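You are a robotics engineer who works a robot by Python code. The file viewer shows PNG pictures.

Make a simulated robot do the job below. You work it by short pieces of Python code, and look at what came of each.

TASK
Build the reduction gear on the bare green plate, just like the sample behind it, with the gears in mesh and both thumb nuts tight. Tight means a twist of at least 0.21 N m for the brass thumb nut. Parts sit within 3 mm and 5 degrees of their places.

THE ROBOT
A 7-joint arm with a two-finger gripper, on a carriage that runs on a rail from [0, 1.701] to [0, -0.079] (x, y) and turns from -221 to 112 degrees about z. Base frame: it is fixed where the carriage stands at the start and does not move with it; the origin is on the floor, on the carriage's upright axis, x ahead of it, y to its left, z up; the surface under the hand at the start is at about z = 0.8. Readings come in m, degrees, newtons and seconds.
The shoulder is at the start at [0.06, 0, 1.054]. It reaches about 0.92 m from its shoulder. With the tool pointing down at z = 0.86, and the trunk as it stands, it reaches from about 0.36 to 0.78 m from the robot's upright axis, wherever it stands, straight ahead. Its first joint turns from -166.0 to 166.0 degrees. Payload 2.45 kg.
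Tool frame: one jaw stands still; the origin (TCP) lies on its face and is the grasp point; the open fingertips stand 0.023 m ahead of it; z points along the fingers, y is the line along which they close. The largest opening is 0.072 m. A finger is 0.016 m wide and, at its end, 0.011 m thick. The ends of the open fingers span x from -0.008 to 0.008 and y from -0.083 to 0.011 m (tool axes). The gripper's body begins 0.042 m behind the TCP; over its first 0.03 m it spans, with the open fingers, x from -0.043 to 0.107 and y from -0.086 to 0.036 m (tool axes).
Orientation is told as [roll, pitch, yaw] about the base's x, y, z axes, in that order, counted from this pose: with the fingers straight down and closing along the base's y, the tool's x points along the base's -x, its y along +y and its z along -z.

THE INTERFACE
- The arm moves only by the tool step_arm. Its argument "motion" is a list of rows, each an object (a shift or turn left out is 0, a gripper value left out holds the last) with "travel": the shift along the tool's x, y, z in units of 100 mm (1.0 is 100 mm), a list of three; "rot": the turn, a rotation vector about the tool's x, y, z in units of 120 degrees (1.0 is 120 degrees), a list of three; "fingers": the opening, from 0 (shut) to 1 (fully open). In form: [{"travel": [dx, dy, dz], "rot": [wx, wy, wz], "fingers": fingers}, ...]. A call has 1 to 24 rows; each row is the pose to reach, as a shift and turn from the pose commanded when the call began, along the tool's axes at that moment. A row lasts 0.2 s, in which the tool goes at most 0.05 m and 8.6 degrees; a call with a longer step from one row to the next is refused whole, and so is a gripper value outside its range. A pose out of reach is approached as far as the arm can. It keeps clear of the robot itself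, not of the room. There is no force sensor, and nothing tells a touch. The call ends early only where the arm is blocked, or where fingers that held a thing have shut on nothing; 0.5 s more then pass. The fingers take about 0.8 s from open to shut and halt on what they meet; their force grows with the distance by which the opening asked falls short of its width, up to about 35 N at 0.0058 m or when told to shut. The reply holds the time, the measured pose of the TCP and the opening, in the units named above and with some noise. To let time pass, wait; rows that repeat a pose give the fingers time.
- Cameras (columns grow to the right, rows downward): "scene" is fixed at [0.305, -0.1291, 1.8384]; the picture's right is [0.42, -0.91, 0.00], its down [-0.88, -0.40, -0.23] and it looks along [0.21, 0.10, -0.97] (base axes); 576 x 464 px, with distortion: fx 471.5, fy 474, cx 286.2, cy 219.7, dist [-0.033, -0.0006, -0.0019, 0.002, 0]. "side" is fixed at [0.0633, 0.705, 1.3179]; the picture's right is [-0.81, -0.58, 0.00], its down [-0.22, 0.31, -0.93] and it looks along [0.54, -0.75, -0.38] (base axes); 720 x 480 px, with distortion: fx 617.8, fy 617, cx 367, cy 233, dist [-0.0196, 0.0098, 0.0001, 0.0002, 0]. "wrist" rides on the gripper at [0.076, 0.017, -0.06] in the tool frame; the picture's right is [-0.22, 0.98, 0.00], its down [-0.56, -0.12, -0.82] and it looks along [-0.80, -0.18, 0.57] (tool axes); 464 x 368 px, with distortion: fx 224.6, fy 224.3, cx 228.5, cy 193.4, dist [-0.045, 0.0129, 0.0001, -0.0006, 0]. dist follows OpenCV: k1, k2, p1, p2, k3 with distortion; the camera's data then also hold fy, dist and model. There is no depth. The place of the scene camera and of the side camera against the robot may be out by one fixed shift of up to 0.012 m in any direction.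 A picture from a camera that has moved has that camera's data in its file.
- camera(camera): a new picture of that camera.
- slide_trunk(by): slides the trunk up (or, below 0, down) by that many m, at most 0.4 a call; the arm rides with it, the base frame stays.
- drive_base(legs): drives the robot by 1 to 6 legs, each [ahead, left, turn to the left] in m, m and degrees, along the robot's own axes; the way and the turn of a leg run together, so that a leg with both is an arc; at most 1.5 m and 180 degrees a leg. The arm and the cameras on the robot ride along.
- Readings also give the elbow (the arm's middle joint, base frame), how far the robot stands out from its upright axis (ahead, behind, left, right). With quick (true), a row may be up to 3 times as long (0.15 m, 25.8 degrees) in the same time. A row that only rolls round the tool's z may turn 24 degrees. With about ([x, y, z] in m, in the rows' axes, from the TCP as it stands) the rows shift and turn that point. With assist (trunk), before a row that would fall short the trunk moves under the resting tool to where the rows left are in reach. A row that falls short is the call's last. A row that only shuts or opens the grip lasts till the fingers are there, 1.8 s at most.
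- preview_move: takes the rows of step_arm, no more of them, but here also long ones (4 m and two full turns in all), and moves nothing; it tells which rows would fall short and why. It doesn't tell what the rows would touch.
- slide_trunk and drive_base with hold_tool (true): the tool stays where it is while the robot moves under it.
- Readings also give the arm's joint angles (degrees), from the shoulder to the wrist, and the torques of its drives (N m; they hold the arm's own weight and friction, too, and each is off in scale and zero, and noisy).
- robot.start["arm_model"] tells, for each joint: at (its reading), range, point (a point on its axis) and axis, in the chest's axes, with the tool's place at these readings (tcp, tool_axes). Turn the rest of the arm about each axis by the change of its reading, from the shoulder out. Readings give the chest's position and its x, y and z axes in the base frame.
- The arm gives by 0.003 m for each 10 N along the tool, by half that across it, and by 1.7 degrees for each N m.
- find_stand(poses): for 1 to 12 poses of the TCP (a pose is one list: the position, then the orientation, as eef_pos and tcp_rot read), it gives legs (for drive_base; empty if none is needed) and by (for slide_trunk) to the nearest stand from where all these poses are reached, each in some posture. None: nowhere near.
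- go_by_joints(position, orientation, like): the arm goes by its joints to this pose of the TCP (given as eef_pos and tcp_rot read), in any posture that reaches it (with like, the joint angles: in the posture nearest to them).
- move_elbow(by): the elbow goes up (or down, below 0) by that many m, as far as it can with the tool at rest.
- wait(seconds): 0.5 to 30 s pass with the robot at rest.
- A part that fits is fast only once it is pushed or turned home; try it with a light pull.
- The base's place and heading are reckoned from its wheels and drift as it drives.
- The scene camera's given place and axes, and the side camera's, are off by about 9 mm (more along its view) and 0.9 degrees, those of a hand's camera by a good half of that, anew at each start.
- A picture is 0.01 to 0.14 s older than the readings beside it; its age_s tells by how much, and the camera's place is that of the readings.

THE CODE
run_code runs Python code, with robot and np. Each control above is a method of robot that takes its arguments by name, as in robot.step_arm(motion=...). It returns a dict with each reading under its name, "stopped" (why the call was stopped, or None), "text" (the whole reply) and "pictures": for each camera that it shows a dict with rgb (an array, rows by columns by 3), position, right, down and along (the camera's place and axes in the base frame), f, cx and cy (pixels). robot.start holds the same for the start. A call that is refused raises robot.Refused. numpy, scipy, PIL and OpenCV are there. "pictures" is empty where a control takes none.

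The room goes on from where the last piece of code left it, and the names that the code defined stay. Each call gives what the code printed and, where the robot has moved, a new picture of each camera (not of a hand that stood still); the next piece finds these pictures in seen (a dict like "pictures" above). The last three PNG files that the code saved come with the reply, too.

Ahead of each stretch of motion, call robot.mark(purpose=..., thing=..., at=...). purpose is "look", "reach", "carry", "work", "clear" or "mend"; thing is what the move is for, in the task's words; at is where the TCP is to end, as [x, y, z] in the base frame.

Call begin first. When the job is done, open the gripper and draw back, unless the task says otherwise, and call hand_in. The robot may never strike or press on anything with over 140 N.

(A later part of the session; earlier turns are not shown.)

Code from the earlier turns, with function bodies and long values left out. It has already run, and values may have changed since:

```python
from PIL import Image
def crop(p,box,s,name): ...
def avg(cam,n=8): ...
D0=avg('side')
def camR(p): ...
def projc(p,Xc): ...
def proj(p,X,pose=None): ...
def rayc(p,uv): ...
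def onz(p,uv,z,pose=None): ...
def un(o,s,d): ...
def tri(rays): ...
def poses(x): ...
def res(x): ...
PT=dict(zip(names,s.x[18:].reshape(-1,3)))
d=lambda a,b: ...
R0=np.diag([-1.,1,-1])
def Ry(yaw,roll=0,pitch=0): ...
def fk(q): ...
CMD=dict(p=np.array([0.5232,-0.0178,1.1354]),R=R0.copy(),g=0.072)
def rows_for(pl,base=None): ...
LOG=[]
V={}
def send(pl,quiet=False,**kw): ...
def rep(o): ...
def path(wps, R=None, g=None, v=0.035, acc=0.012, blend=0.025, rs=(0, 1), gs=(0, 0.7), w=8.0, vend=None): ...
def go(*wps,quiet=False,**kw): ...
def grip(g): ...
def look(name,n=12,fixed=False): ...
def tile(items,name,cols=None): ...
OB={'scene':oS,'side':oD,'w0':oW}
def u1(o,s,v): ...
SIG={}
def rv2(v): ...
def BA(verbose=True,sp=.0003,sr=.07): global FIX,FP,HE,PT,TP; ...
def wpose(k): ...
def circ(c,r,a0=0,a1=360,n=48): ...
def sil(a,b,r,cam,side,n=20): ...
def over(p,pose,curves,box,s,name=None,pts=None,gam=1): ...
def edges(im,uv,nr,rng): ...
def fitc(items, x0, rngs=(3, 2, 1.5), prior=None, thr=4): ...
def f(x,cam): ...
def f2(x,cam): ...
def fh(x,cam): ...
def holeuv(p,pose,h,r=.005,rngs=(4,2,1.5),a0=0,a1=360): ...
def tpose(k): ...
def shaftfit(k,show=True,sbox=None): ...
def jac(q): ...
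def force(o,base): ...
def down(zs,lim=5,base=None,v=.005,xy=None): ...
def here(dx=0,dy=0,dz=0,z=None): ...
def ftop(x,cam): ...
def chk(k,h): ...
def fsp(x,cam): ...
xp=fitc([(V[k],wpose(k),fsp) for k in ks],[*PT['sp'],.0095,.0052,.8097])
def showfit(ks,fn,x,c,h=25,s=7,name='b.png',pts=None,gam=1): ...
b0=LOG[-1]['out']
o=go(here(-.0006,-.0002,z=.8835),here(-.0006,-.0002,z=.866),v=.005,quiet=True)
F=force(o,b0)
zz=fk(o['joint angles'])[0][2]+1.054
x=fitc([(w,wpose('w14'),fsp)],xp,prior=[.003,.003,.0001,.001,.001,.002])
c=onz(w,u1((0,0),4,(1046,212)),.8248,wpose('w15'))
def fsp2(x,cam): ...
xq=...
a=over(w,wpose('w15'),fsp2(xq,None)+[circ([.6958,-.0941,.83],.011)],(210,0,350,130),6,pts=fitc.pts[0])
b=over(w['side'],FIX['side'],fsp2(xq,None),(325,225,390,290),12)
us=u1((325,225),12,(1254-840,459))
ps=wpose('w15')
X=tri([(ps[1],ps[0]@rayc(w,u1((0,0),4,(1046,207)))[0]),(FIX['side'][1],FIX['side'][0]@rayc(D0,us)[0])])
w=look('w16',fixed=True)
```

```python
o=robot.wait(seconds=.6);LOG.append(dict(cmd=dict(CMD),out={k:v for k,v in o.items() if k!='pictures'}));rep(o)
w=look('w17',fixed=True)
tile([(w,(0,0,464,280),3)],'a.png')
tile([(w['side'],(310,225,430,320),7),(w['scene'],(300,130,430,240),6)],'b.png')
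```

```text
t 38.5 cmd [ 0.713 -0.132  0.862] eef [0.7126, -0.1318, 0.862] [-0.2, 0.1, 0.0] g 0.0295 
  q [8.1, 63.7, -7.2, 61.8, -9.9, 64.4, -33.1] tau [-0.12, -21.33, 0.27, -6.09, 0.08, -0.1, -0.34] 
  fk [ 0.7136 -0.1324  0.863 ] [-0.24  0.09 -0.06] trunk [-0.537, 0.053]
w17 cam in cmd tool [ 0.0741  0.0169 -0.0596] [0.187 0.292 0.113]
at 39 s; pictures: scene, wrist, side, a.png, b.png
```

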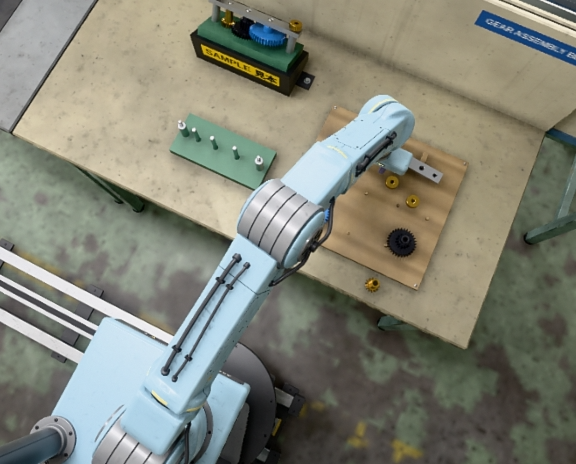

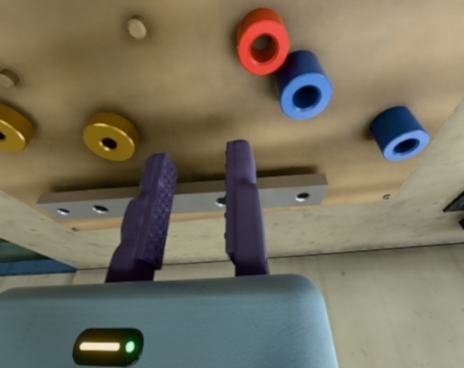

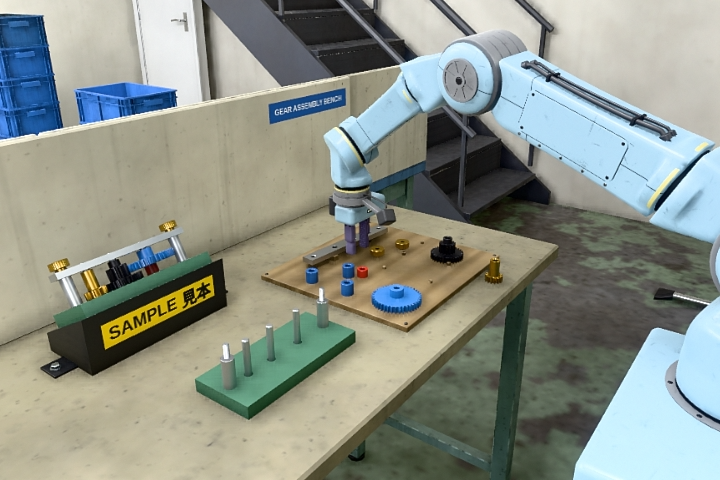

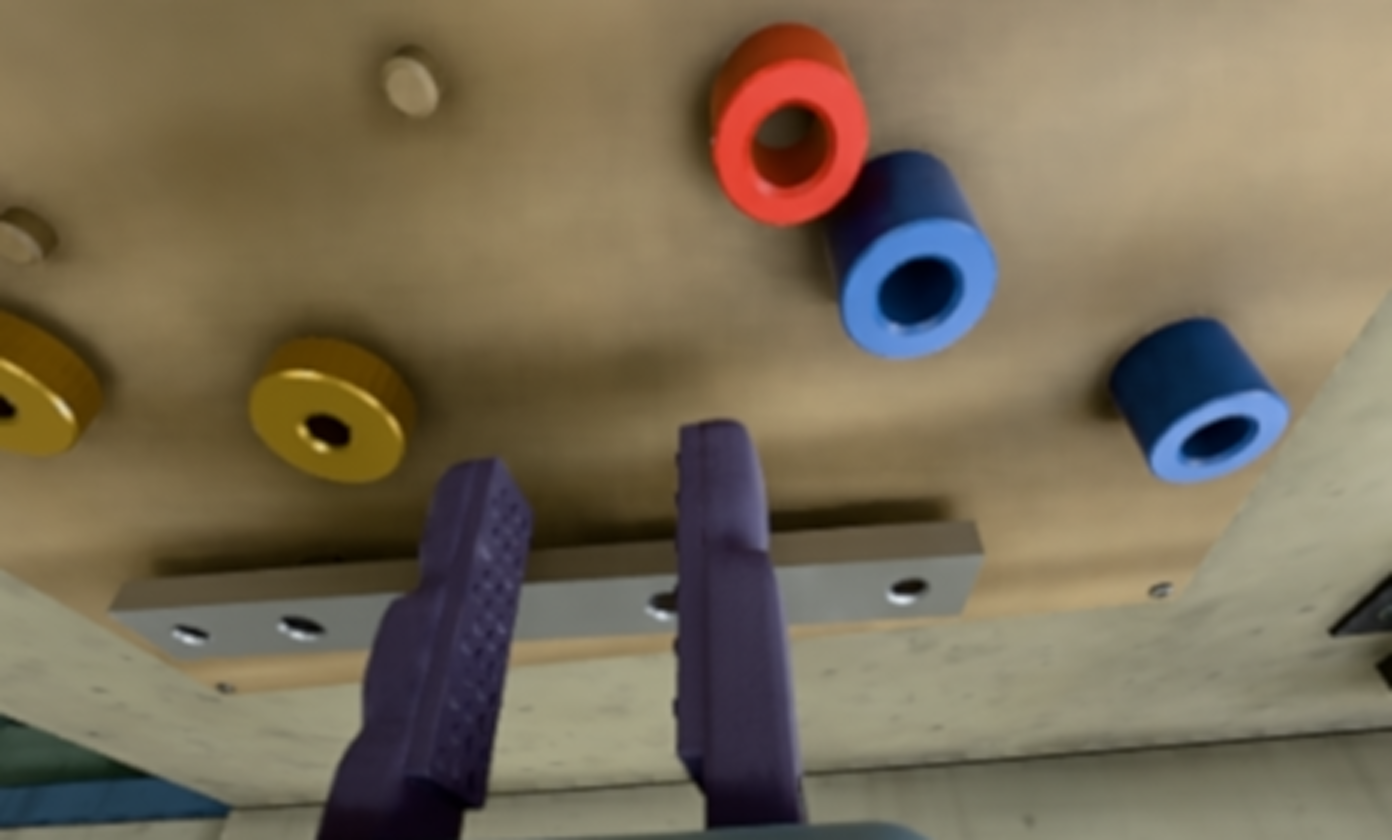

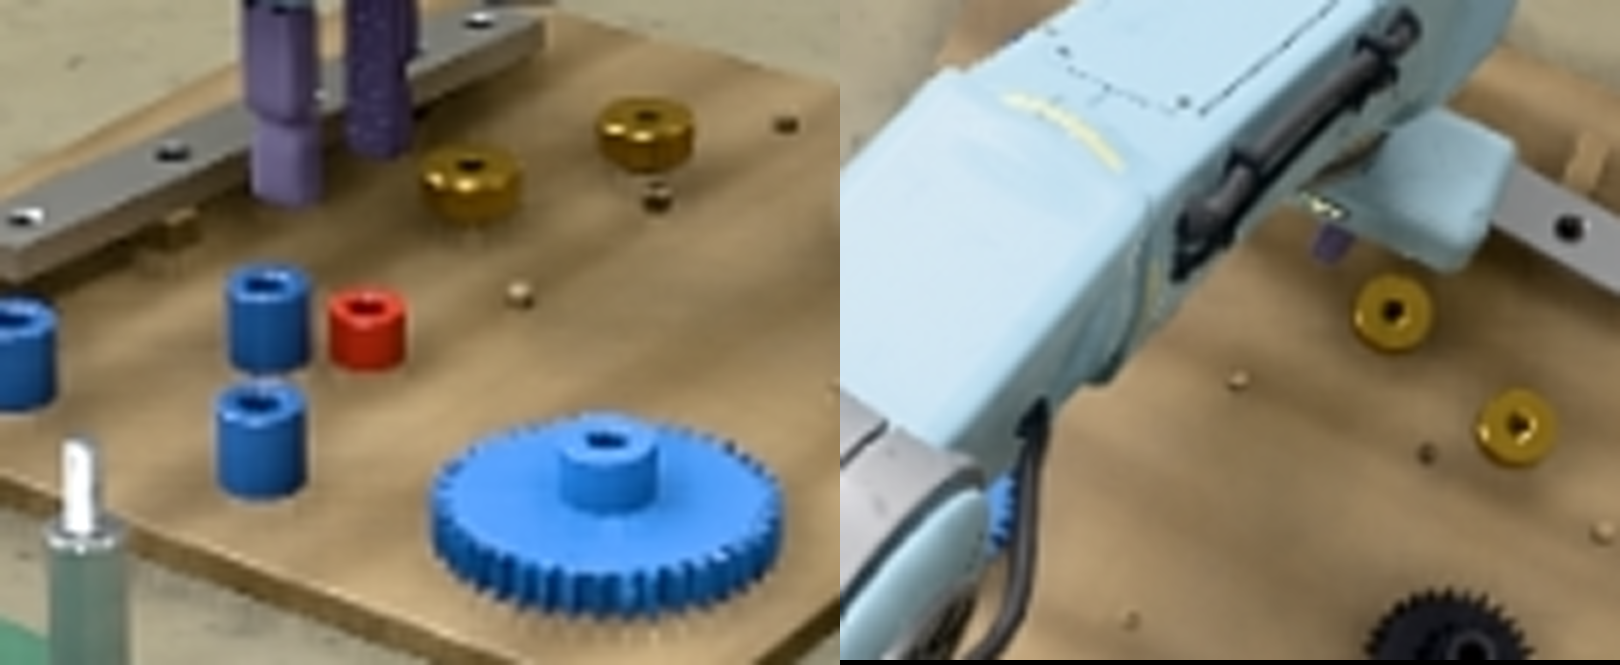

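```python
OB['w17']=un((0,0),3,dict(p1=(409,88),n1=(324,433),b1=(907,591),b4=(300,629),b5=(189,634),sA=(1160,591),sB=(226,688)))
OB['w11']=un((0,0),4,dict(p1=(437,182),p2=(94,317),n1=(378,495),n2=(57,466),b3=(524,701),b4=(364,713),b5=(250,722),sB=(290,813),sp=(653,470)))
for k in('w17','w11'):
    for n in('p1','p2'):SIG[k,n]=.6
V['w17']['loose']=2
def ringuv(k,c,r,p=None,rngs=(4,2,1.5),a0=0,a1=360):
    p=p or V[k]
    x=fitc([(p,wpose(k),lambda x,cam:[circ([x[0],x[1],c[2]],x[2],a0,a1)])],[*c[:2],r],rngs=rngs,prior=[.01,.01,.0005])
    return proj(p,[x[0],x[1],c[2]],wpose(k))[0],x
for n,c,r,ks in(('hd1',[.7358,-.0392,.83],.011,('w11','w17','side')),('hd2',[.6958,-.0941,.83],.011,('w17','side')),('sp2',[.674,-.1096,.8248],.01,('w17','side'))):
    for k in ks:
        if k=='side': OB[k][n],x=ringuv(k,c,.0055,V['w17']['side'],(1.5,1))
        else: OB[k][n],x=ringuv(k,c,r)
        print(n,k,x,round(fitc.rms,2))
BA(verbose=['sp2','sp','hd1','hd2','h1','h2','h3','b1','b5','n1','n2'],sp=.0004)
```

```text
hd1 w11 [ 0.7359 -0.0385  0.0111] 0.28
hd1 w17 [ 0.7366 -0.0369  0.011 ] 0.32
hd1 side [ 0.7377 -0.0401  0.0052] 0.19
hd2 w17 [ 0.6956 -0.0933  0.0111] 0.34
hd2 side [ 0.6977 -0.0947  0.0049] 0.17
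sp2 w17 [ 0.6743 -0.1094  0.0098] 0.42
sp2 side [ 0.6749 -0.1083  0.0048] 0.14
cost 72.37009665660737 454 HE [-0.0841  0.3354 -0.2511] [ 0.079   0.0174 -0.0581] sd [0.0938 0.0849 0.0751] [0.0005 0.0003 0.0005] finger [-0.0005 -0.      0.0007]
w0 drot [ 0.01 -0.01  0.04] dp mm [0.1  0.11 0.18]
w1 drot [0.01 0.01 0.03] dp mm [-0.09  0.05 -0.19]
w2 drot [0.01 0.02 0.01] dp mm [-0.09  0.01 -0.22]
w3 drot [0.02 0.05 0.  ] dp mm [-0.48 -0.43 -0.09]
w4 drot [ 0.02 -0.   -0.02] dp mm [0.06 0.03 0.04]
w17 drot [-0.29 -0.   -0.07] dp mm [0.63 0.   0.01]
w11 drot [-0.   -0.05 -0.04] dp mm [0.26 0.13 0.32]
[[-0.3, -0.2], [0.2, -0.3], [0.1, 0.7], [0.1, 0.1], [-0.3, -0.1], [0.0, -0.7], [-0.2, 0.2], [-0.1, 0.1], [0.2, 0.2]]
sp2 [ 0.6754 -0.1095  0.824 ] [0.59 0.44 0.87] {}
sp [ 0.7132 -0.1438  0.8248] [0.74 0.59 0.87] {}
hd1 [ 0.7358 -0.0386  0.831 ] [0.67 0.46 0.72] {}
hd2 [ 0.696  -0.0936  0.8304] [0.66 0.45 0.82] {}
h1 [0.6102 0.2377 0.8188] [0.65 0.46 0.63] {}
h2 [0.6104 0.1934 0.8188] [0.61 0.43 0.63] {}
h3 [0.6105 0.139  0.8188] [0.57 0.41 0.62] {}
b1 [ 0.7762 -0.0913  0.8302] [0.71 0.46 0.68] {}
b5 [ 0.7585 -0.2803  0.8302] [0.76 0.77 0.68] {}
n1 [ 0.7065 -0.2014  0.824 ] [0.66 0.64 0.76] {'w3': [-0.4, 0.6]}
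n2 [ 0.6856 -0.2598  0.8241] [0.67 0.77 0.76] {'w0': [-0.0, 0.6]}
at 39 s; pictures: none, as the robot has not moved
```

```python
def tcp_for(c,r,yaw,z): 
    a=np.radians(yaw);return np.array([c[0]-r*np.sin(a),c[1]+r*np.cos(a),z])
c=PT['sp2']
robot.mark(purpose='reach',thing='red spacer',at=tcp_for(c,.0105,25,.8365).tolist())
go(tcp_for(c,.012,25,.864),tcp_for(c,.012,25,.852),R=Ry(25),v=.015,blend=.012,w=7);w=look('w18',fixed=True)
x=fitc([(w,wpose('w18'),lambda x,cam:[circ(x[:3],x[3],100,330),circ(x[:3],x[4],100,330)])],[*c[:2],.8245,.01,.0052],prior=[.003,.003,.00005,.0003,.001]);print(x,fitc.rms)
over(w,wpose('w18'),fsp2(x,None),(100,50,350,250),5,'a.png',pts=fitc.pts[0])
```

```text
t 40.2 cmd [ 0.6703 -0.0987  0.852 ] eef [0.6711, -0.0989, 0.8509] [0.3, -0.3, 25.0] g 0.0295 
  q [8.1, 57.9, -1.9, 77.7, -10.9, 51.7, -49.6] tau [-1.47, -20.82, 0.72, -5.41, 0.04, -0.21, -0.3] 
  fk [ 0.6708 -0.0975  0.851 ] [ 0.19 -0.23 24.93] trunk [-0.537, 0.053]
w18 cam in cmd tool [ 0.0745  0.0173 -0.0584] [-0.252 -0.144  0.184]
[ 0.6753 -0.1102  0.8245  0.0097  0.0056] 0.61300343371499
at 40 s; pictures: scene, wrist, side, a.png
```

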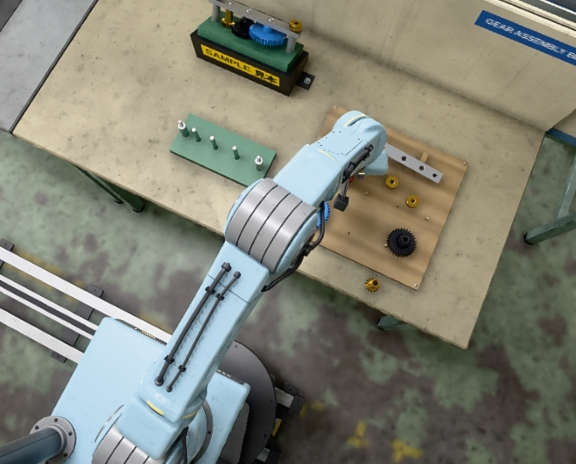

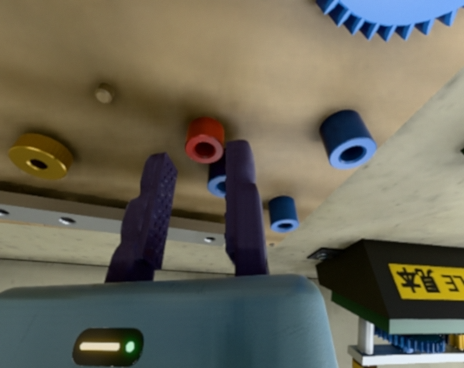

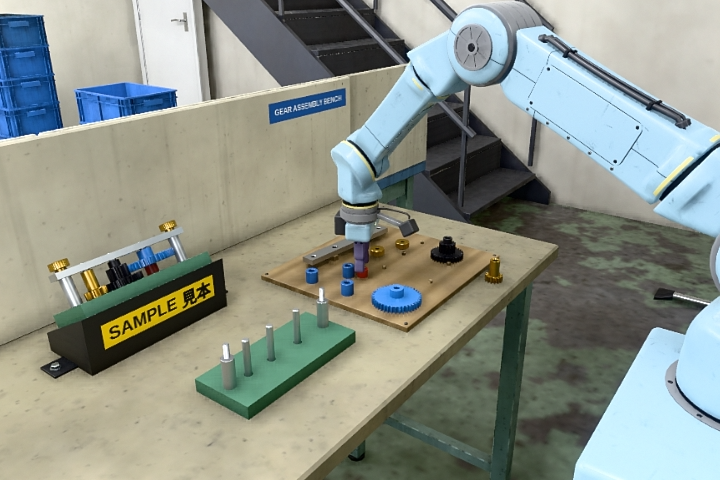

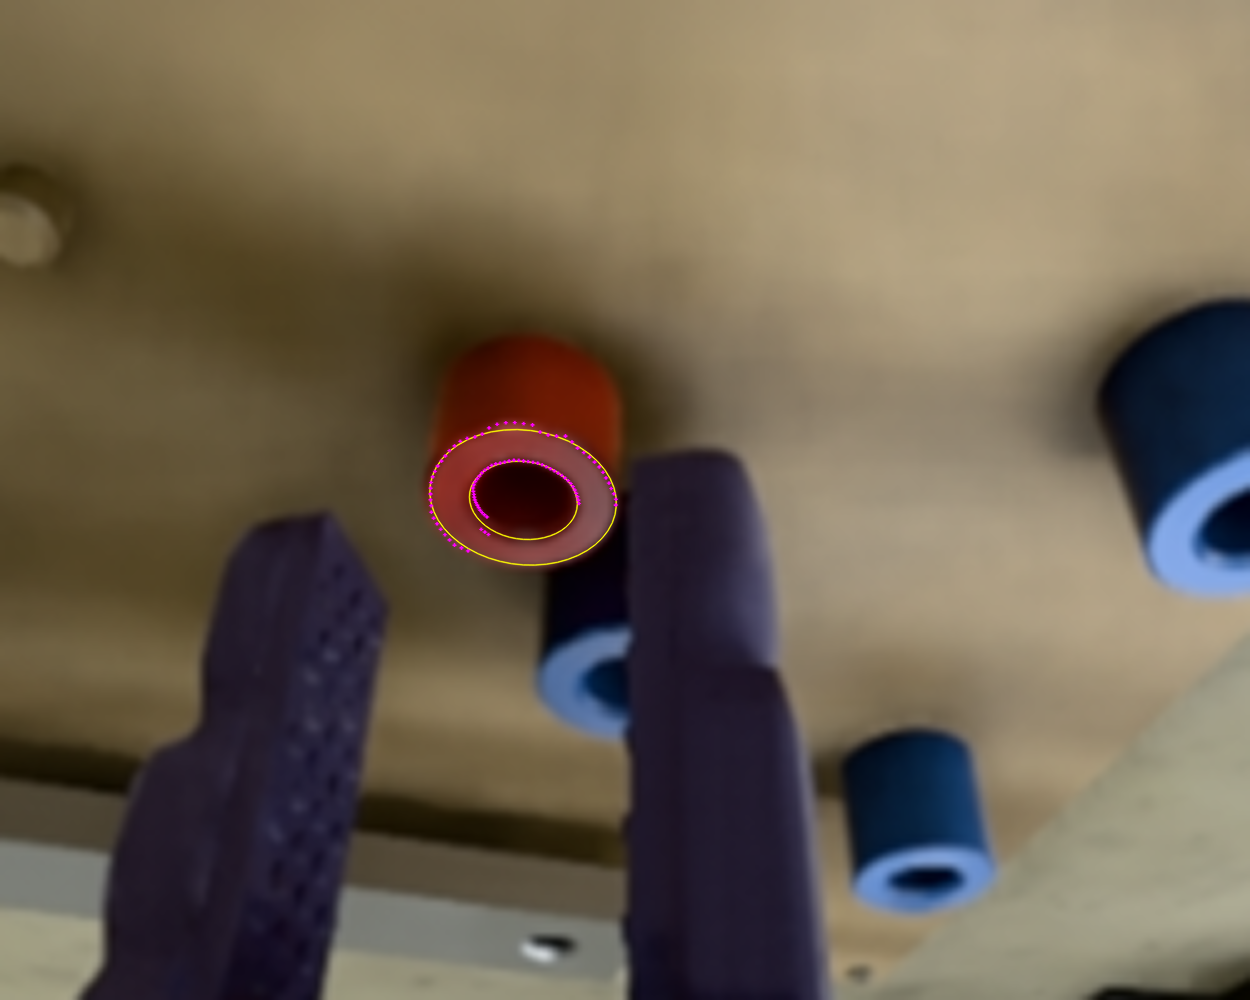

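```python
c=np.array([.6753,-.1099])
go(tcp_for(c,.0106,25,.8368),v=.012)
o=grip(0);w=look('g4');assert o['gripper_width']>.015
T=tcp_for(PT['h3'],.0097,0,0)[:2]
robot.mark(purpose='carry',thing='red spacer',at=[*T,0.846])
go(here(z=.935),[*T,.935],[*T,.909],R=Ry(0),rs=(.1,.85),blend=.04);w=look('w19',fixed=True)
def heldfit(k,fn,x0,prior,fs=None,box=(150,90,270,220),sb=30,rngs=(4,2.5,1.5),gam=1):
    R,t=tpose(k);Rz=R@R0.T
    wrap=lambda f:(lambda x,cam:[X@Rz.T+t for X in f(x,Rz.T@(cam-t))])
    it=[(V[k],wpose(k),wrap(fn))]+([(V[k]['side'],FIX['side'],wrap(fs))] if fs else [])
    x=fitc(it,x0,prior=prior,rngs=rngs,thr=2);print('held',x*1e3,(fitc.sd*1e3).round(2),round(fitc.rms,2))
    a=over(V[k],wpose(k),wrap(fn)(x,wpose(k)[1]),box,840//(box[3]-box[1]),pts=fitc.pts[0],gam=gam)
    if 'side' in V[k]:
        u=proj(D0,t+[0,0,-.03],FIX['side'])[0].astype(int)
        b=over(V[k]['side'],FIX['side'],wrap(fs or fn)(x,FIX['side'][1]),(u[0]-sb,u[1]-sb,u[0]+sb,u[1]+sb),a.shape[0]//(2*sb),pts=fitc.pts[1] if fs else None,gam=gam)
        a=np.hstack([a,np.pad(b,((0,a.shape[0]-b.shape[0]),(0,0),(0,0)))])
    Image.fromarray(a).save('a.png');return x
fw=lambda x,cam:[circ(x[:3],x[3],130,390),circ(x[:3],x[4],90,260),circ([x[0],x[1],x[5]],x[3],130,220)]
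fs=lambda x,cam:[sil([x[0],x[1],x[5]+.002],[x[0],x[1],x[2]-.002],x[3],cam,1,6),circ([x[0],x[1],x[5]],x[3],90,200,10)]
xh=heldfit('w19',fw,[0,-.0097,-.012,.01,.0055,-.026],[.003,.003,.002,.0003,.001,.002],fs)
```

```text
t 41.1 cmd [ 0.6708 -0.1003  0.8368] eef [0.6709, -0.0996, 0.8354] [0.2, -0.2, 25.0] g 0.0295 
  q [8.3, 59.3, -1.9, 77.5, -10.6, 50.2, -49.2] tau [-0.25, -20.73, 0.77, -5.63, 0.17, -0.23, -0.31] 
  fk [ 0.6706 -0.1002  0.8368] [ 0.03 -0.19 24.86] trunk [-0.537, 0.053]
t 41.8 cmd [ 0.6708 -0.1003  0.8368] eef [0.671, -0.0996, 0.8353] [0.2, -0.2, 25.0] g 0.0185 
  q [8.3, 59.3, -1.9, 77.5, -10.6, 50.2, -49.2] tau [-0.12, -20.04, 0.6, -5.76, 0.09, -0.14, -0.32] 
  fk [ 0.6706 -0.1002  0.8368] [ 0.03 -0.19 24.86] trunk [-0.537, 0.053]
g4 cam in cmd tool [ 0.0757  0.0165 -0.0582] [-0.141 -0.114  0.128]
t 44.9 cmd [0.6105 0.1487 0.909 ] eef [0.6096, 0.1482, 0.9091] [0.3, -0.1, 0.1] g 0.0185 
  q [-20.6, 47.1, -8.8, 90.7, -3.4, 49.9, -5.8] tau [-0.5, -18.72, -0.02, -5.37, 0.15, -0.16, -0.27] 
  fk [0.61   0.148  0.9094] [ 0.16 -0.06  0.16] trunk [-0.537, 0.053]
w19 cam in cmd tool [ 0.0764  0.0158 -0.0594] [-0.217 -0.025 -0.221]
held [ -1.0558  -9.1412 -11.2334   9.8362   5.0592 -24.8785] [0.44 0.16 0.39 0.08 0.05 0.46] 0.42
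at 45 s; pictures: scene, wrist, side, a.png
```

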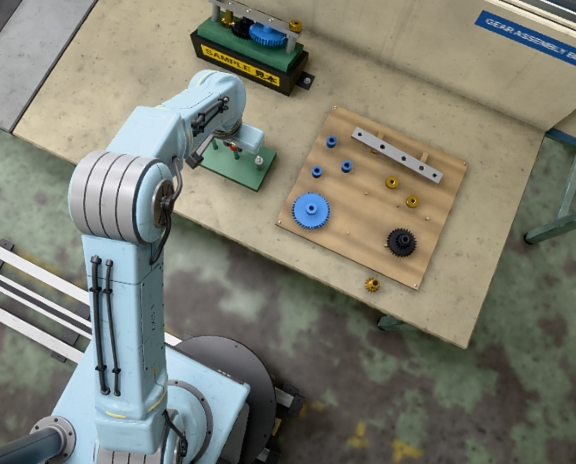

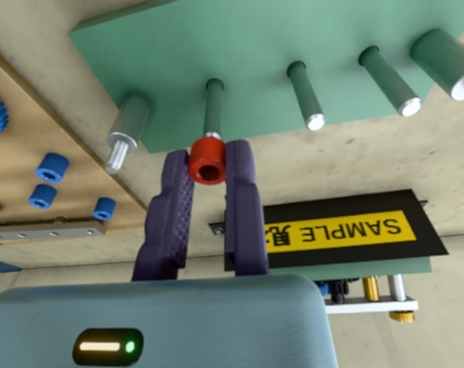

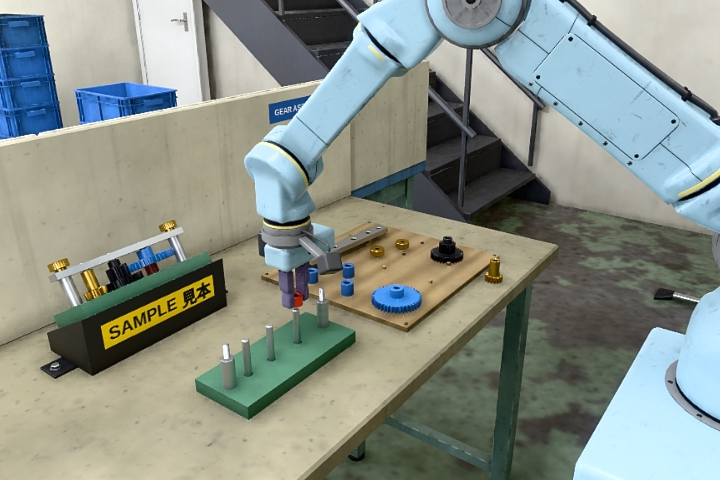

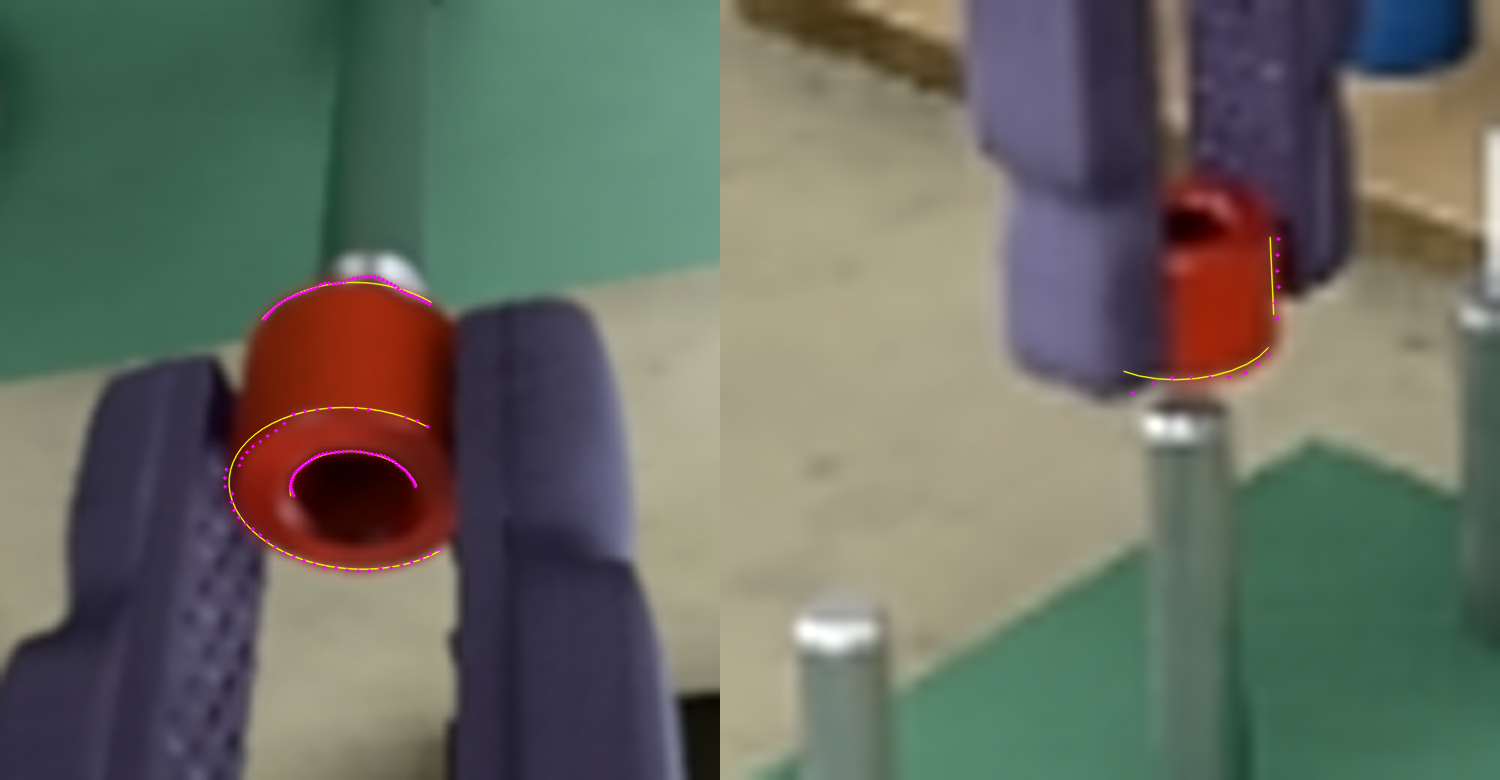

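```python
ZP=.8189;ZT=.8742
def shaftpos(k,h,z1=.868,z0=.828,top=False,base=True,show=None):
    c=PT[h];cam=wpose(k)[1];a=np.degrees(np.arctan2(cam[1]-c[1],cam[0]-c[0]))
    def fn(x,cam):
        L=lambda z:np.r_[x[:2]+x[2:4]*(z-ZP)/(ZT-ZP),z]
        cs=[sil(L(z0),L(z1),x[4],cam,s) for s in(1,-1)]
        if base: cs.append(circ(L(ZP),.0053,a-70,a+70,16))
        if top: cs.append(circ(L(ZT),.0036,a+110,a+250,16))
        else: cs.append(circ(L(ZT-.0018),x[4],a-35,a+35,8))
        return cs
    x=fitc([(V[k],wpose(k),fn)],[*c[:2],0,0,.0048],prior=[.002,.002,.0007,.0007,.0001],thr=2)
    print(k,h,'base-PT',((x[:2]-c[:2])*1e3).round(2),'top-PT',((x[:2]+x[2:4]-c[:2])*1e3).round(2),round(fitc.rms,2))
    return x,fn,fitc.pts[0]
cs=[];pp=[]
for h,top in(('h3',False),('h2',True),('h2',False),('h1',True)):
    x,fn,q=shaftpos('w19',h,top=top);cs+=fn(x,wpose('w19')[1]);pp.append(q)
cs+=[circ(PT['u2'],.009),circ(PT['t2'],.003),np.linspace(PT['cC'],PT['cB'],30),np.linspace(PT['cA'],PT['cB'],30),np.linspace(PT['cC'],PT['cD'],30)]
over(V['w19'],wpose('w19'),cs,(50,0,440,200),4,'a.png',pts=np.vstack(pp));
```

```text
w19 h3 base-PT [-0.29 -0.08] top-PT [0.61 0.11] 0.27
w19 h2 base-PT [-0.07 -0.08] top-PT [0.92 0.59] 0.21
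w19 h2 base-PT [-0.07 -0.09] top-PT [0.69 0.52] 0.2
w19 h1 base-PT [ 0.29 -0.16] top-PT [0.92 0.8 ] 0.29
at 45 s; pictures: a.png
```

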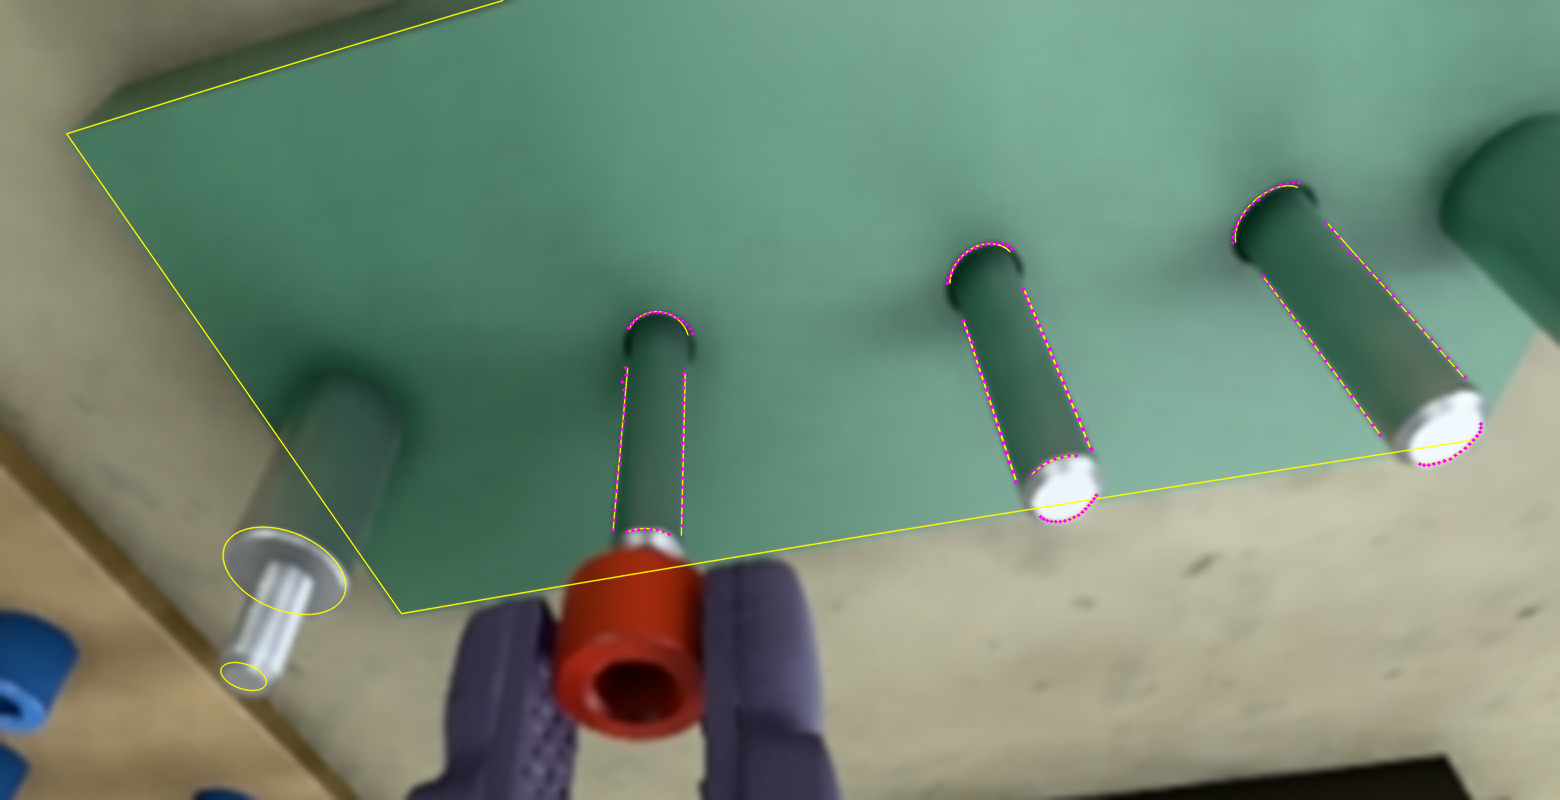

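```python
b0=LOG[-1]['out']
o=go([.6113,.1485,.903],[.6113,.1485,.893],v=.005,quiet=True);F=force(o,b0);print(F,fk(o['joint angles'])[0])
assert abs(F[2])<5
down([.8445],base=b0,v=.015,xy=[.611,.1484]);w=look('w20',fixed=True)
tile([(V['w19'],(150,90,270,220),5),(w,(150,90,270,220),5),(w['side'],(270,290,325,360),9)],'a.png')
```

```text
[0.044  0.3696 0.2426] [ 0.6119  0.1486 -0.1608]
z 0.8445 eef [0.6117, 0.1485, 0.8456] [0.3, -0.1, 0.1] fk [0.6115 0.1479 0.8459] g 0.0185 F on tool [0.  0.3 1.5]
w20 cam in cmd tool [ 0.0764  0.0165 -0.0602] [-0.216  0.053 -0.18 ]
at 47 s; pictures: scene, wrist, side, a.png
```

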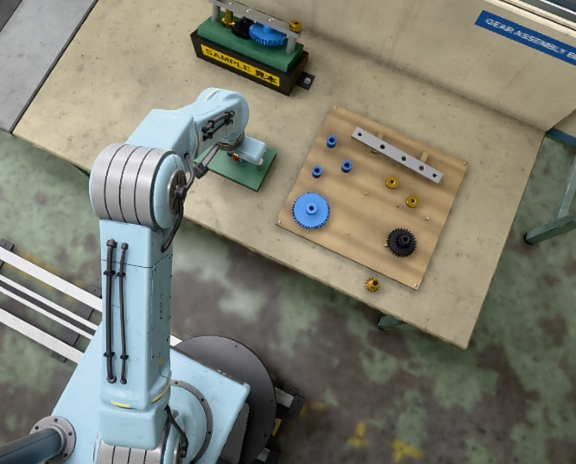

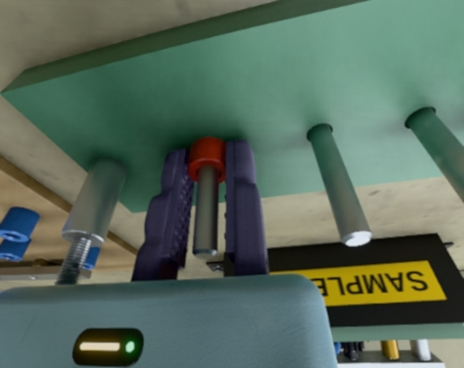

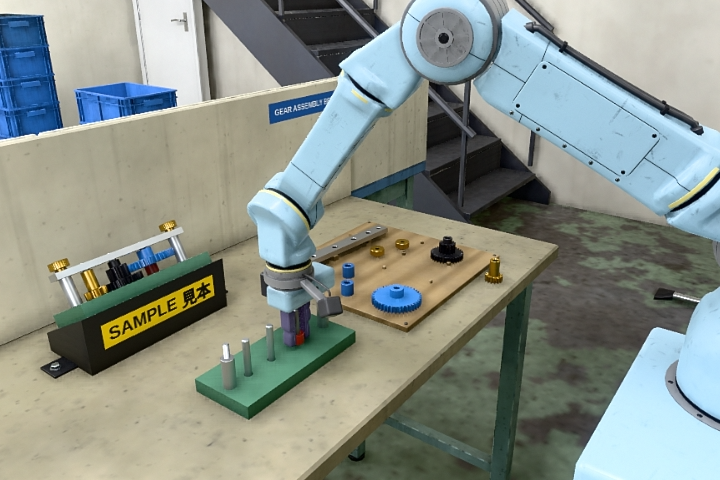

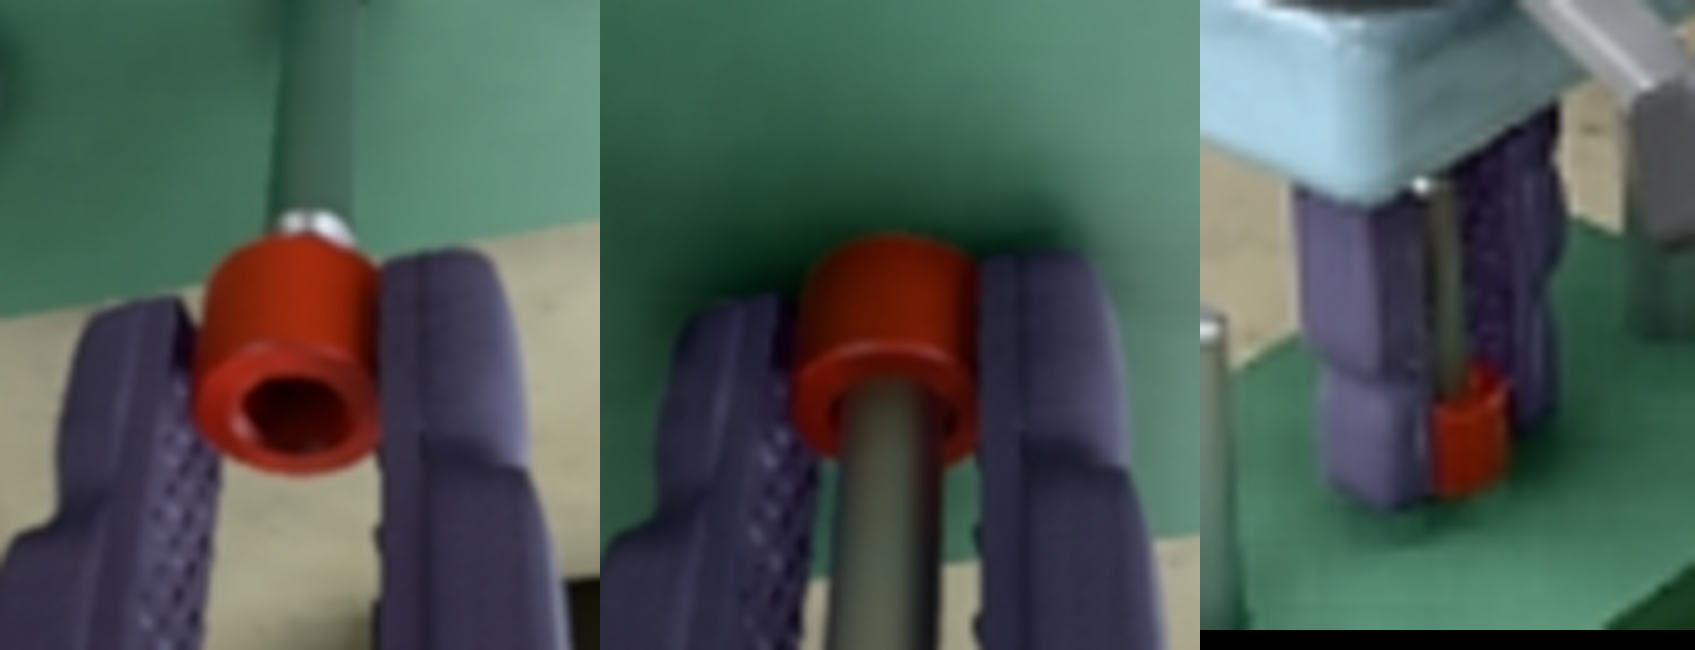

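```python
robot.mark(purpose='clear',thing='red spacer',at=here(z=.92).tolist())
send([(here(z=.845),CMD['R'],.029)],quiet=True)
c=PT['pin'];print(c)
robot.mark(purpose='reach',thing='brass pinion',at=tcp_for(c,.0095,0,.849).tolist())
go(here(dy=.0012,z=.853),here(dy=.0012,z=.945),tcp_for(c,.0115,0,.93),tcp_for(c,.0115,0,.88),blend=.035);w=look('w21',fixed=True)
over(w,wpose('w21'),[circ(c,.009),circ([c[0],c[1],.811],.016)],(130,50,290,190),7,'a.png');crop(w['side'],(460,210,530,295),10,'b.png')
```

```text
[ 0.4805 -0.2519  0.843 ]
t 51.9 cmd [ 0.4805 -0.2404  0.88  ] eef [0.48, -0.2416, 0.8801] [0.3, -0.1, 0.1] g 0.0287 
  q [25.9, 42.0, -5.4, 110.5, 0.0, 32.3, -45.7] tau [-0.77, -16.95, 0.26, -4.24, 0.13, -0.22, -0.29] 
  fk [ 0.4799 -0.2401  0.8797] [ 0.2  -0.12  0.25] trunk [-0.537, 0.053]
w21 cam in cmd tool [ 0.0766  0.0168 -0.0583] [-0.171  0.016 -0.266]
at 52 s; pictures: scene, wrist, side, a.png, b.png
```

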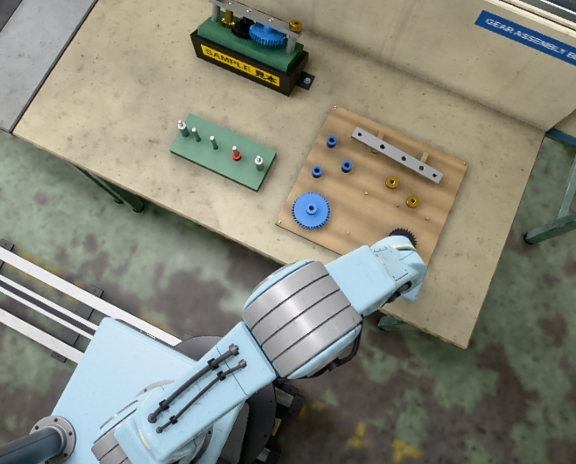

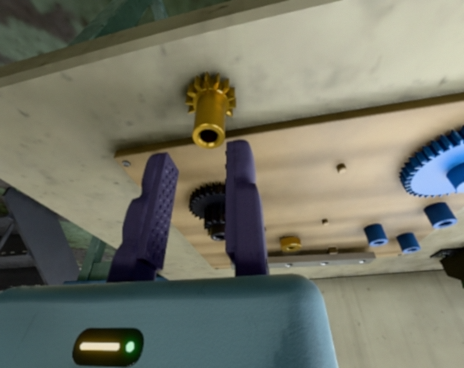

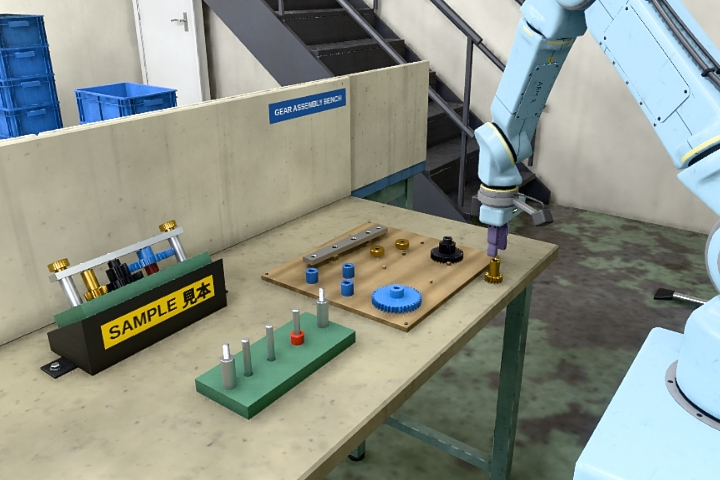

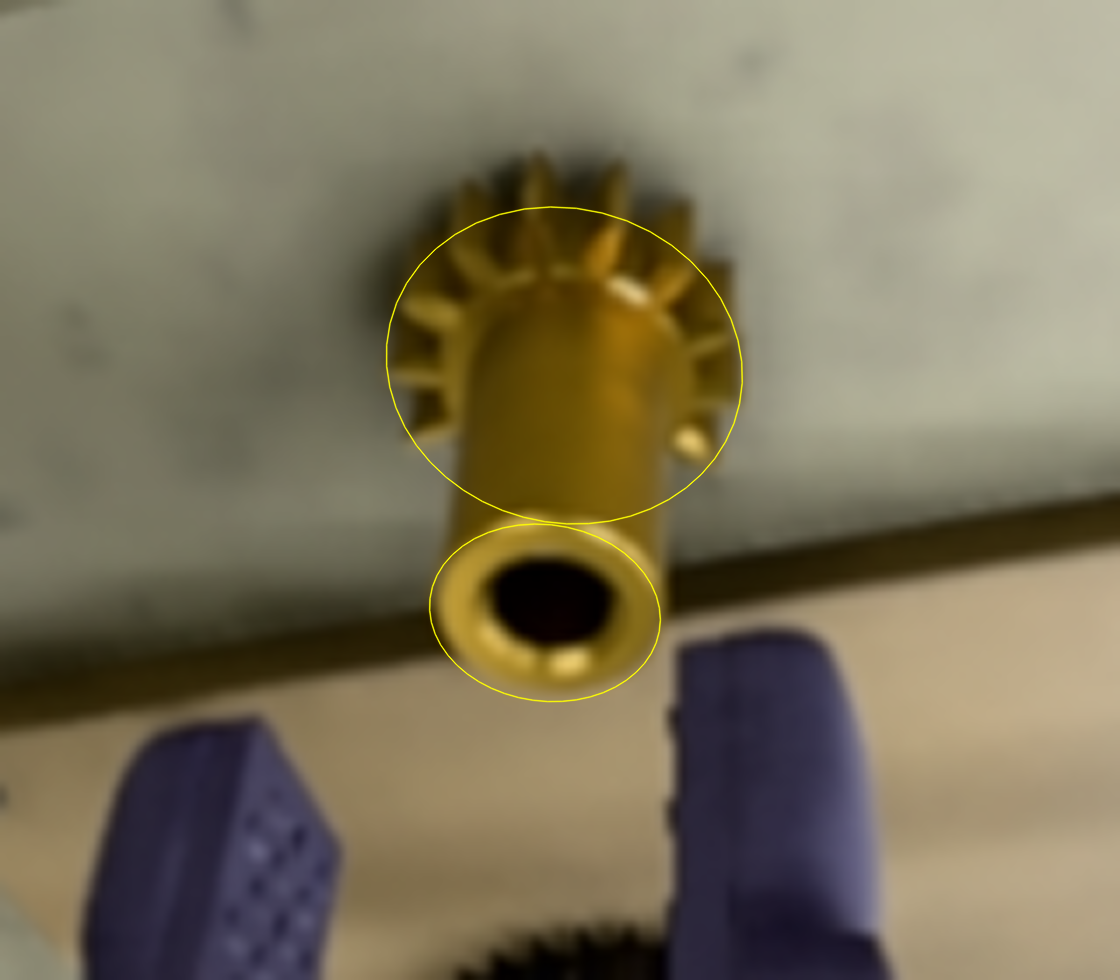

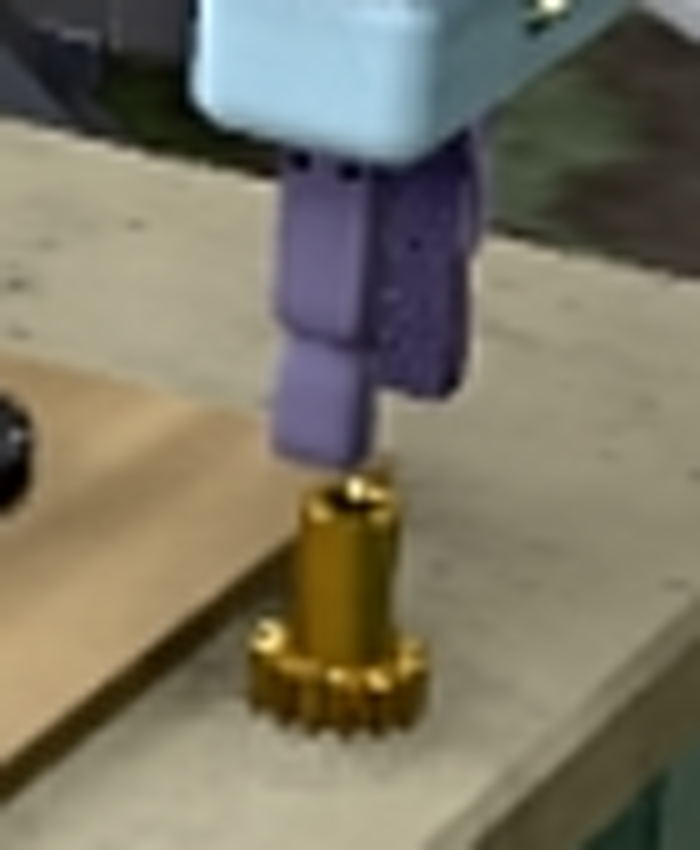

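```python
uv,x=ringuv('w21',PT['pin'],.009);print(x,fitc.rms)
assert np.linalg.norm(x[:2]-PT['pin'][:2])<.003
c=x[:2]
go(tcp_for(c,.011,0,.865),tcp_for(c,.0094,0,.846),v=.015)
w=look('w22');uv,x=ringuv('w22',[*c,.843],.009,a0=120,a1=380);print(x,fitc.rms)
o=grip(0);w=look('g5');assert o['gripper_width']>.014
T=tcp_for(PT['h1'],.0084,60,0)[:2]
robot.mark(purpose='carry',thing='brass pinion',at=[*T,0.864])
go(here(z=.95),[*T,.955],[*T,.927],R=Ry(60),rs=(.1,.9),blend=.04);w=look('w23',fixed=True)
fw=lambda x,cam:[circ(x[:3],x[3],130,390),circ(x[:3],x[4],90,260),sil([x[0],x[1],-.03],[x[0],x[1],-.008],x[3],cam,1)]
fs=lambda x,cam:[sil([x[0],x[1],-.033],[x[0],x[1],-.027],x[3],cam,s,5) for s in(1,-1)]
xh=heldfit('w23',fw,[0,-.0084,-.003,.009,.0055],[.003,.003,.0005,.0003,.001],fs)
crop(w,(0,0,464,280),3,'b.png')
```

```text
[ 0.4797 -0.251   0.0088] 0.2969944813539494
t 53.1 cmd [ 0.4797 -0.2416  0.846 ] eef [0.4802, -0.2419, 0.8457] [0.3, -0.1, 0.0] g 0.0287 
  q [26.7, 46.1, -4.6, 110.1, 1.5, 27.9, -44.9] tau [-0.84, -16.81, 0.46, -3.94, 0.19, -0.25, -0.23] 
  fk [ 0.4801 -0.2424  0.846 ] [ 0.14 -0.12  0.09] trunk [-0.537, 0.053]
w22 cam in cmd tool [ 0.0752  0.0165 -0.0587] [-0.137  0.042 -0.125]
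[ 0.4777 -0.2507  0.0088] 0.43501727358462944
t 53.8 cmd [ 0.4797 -0.2416  0.846 ] eef [0.4801, -0.242, 0.8457] [0.2, -0.1, 0.0] g 0.0174 
  q [26.6, 46.1, -4.6, 110.1, 1.5, 27.9, -44.9] tau [-0.69, -16.7, 0.42, -3.75, 0.17, -0.17, -0.37] 
  fk [ 0.4805 -0.2417  0.846 ] [ 0.14 -0.12  0.19] trunk [-0.537, 0.053]
g5 cam in cmd tool [ 0.0753  0.0165 -0.0587] [-0.105  0.029 -0.12 ]
t 58.2 cmd [0.6029 0.2419 0.927 ] eef [0.602, 0.2422, 0.9254] [0.0, 0.1, 60.0] g 0.0171 
  q [-20.2, 48.3, 6.5, 84.0, -21.6, 56.2, -46.0] tau [-0.26, -19.79, 1.51, -5.92, 0.12, -0.21, -0.32] 
  fk [0.602  0.2422 0.9257] [-0.04  0.11 60.04] trunk [-0.537, 0.053]
w23 cam in cmd tool [ 0.0757  0.0175 -0.0584] [0.053 0.137 0.013]
held [-0.1943 -8.5976 -3.9069  8.7103  5.6966] [0.2  0.08 0.16 0.04 0.05] 0.32
at 58 s; pictures: scene, wrist, side, a.png, b.png
```

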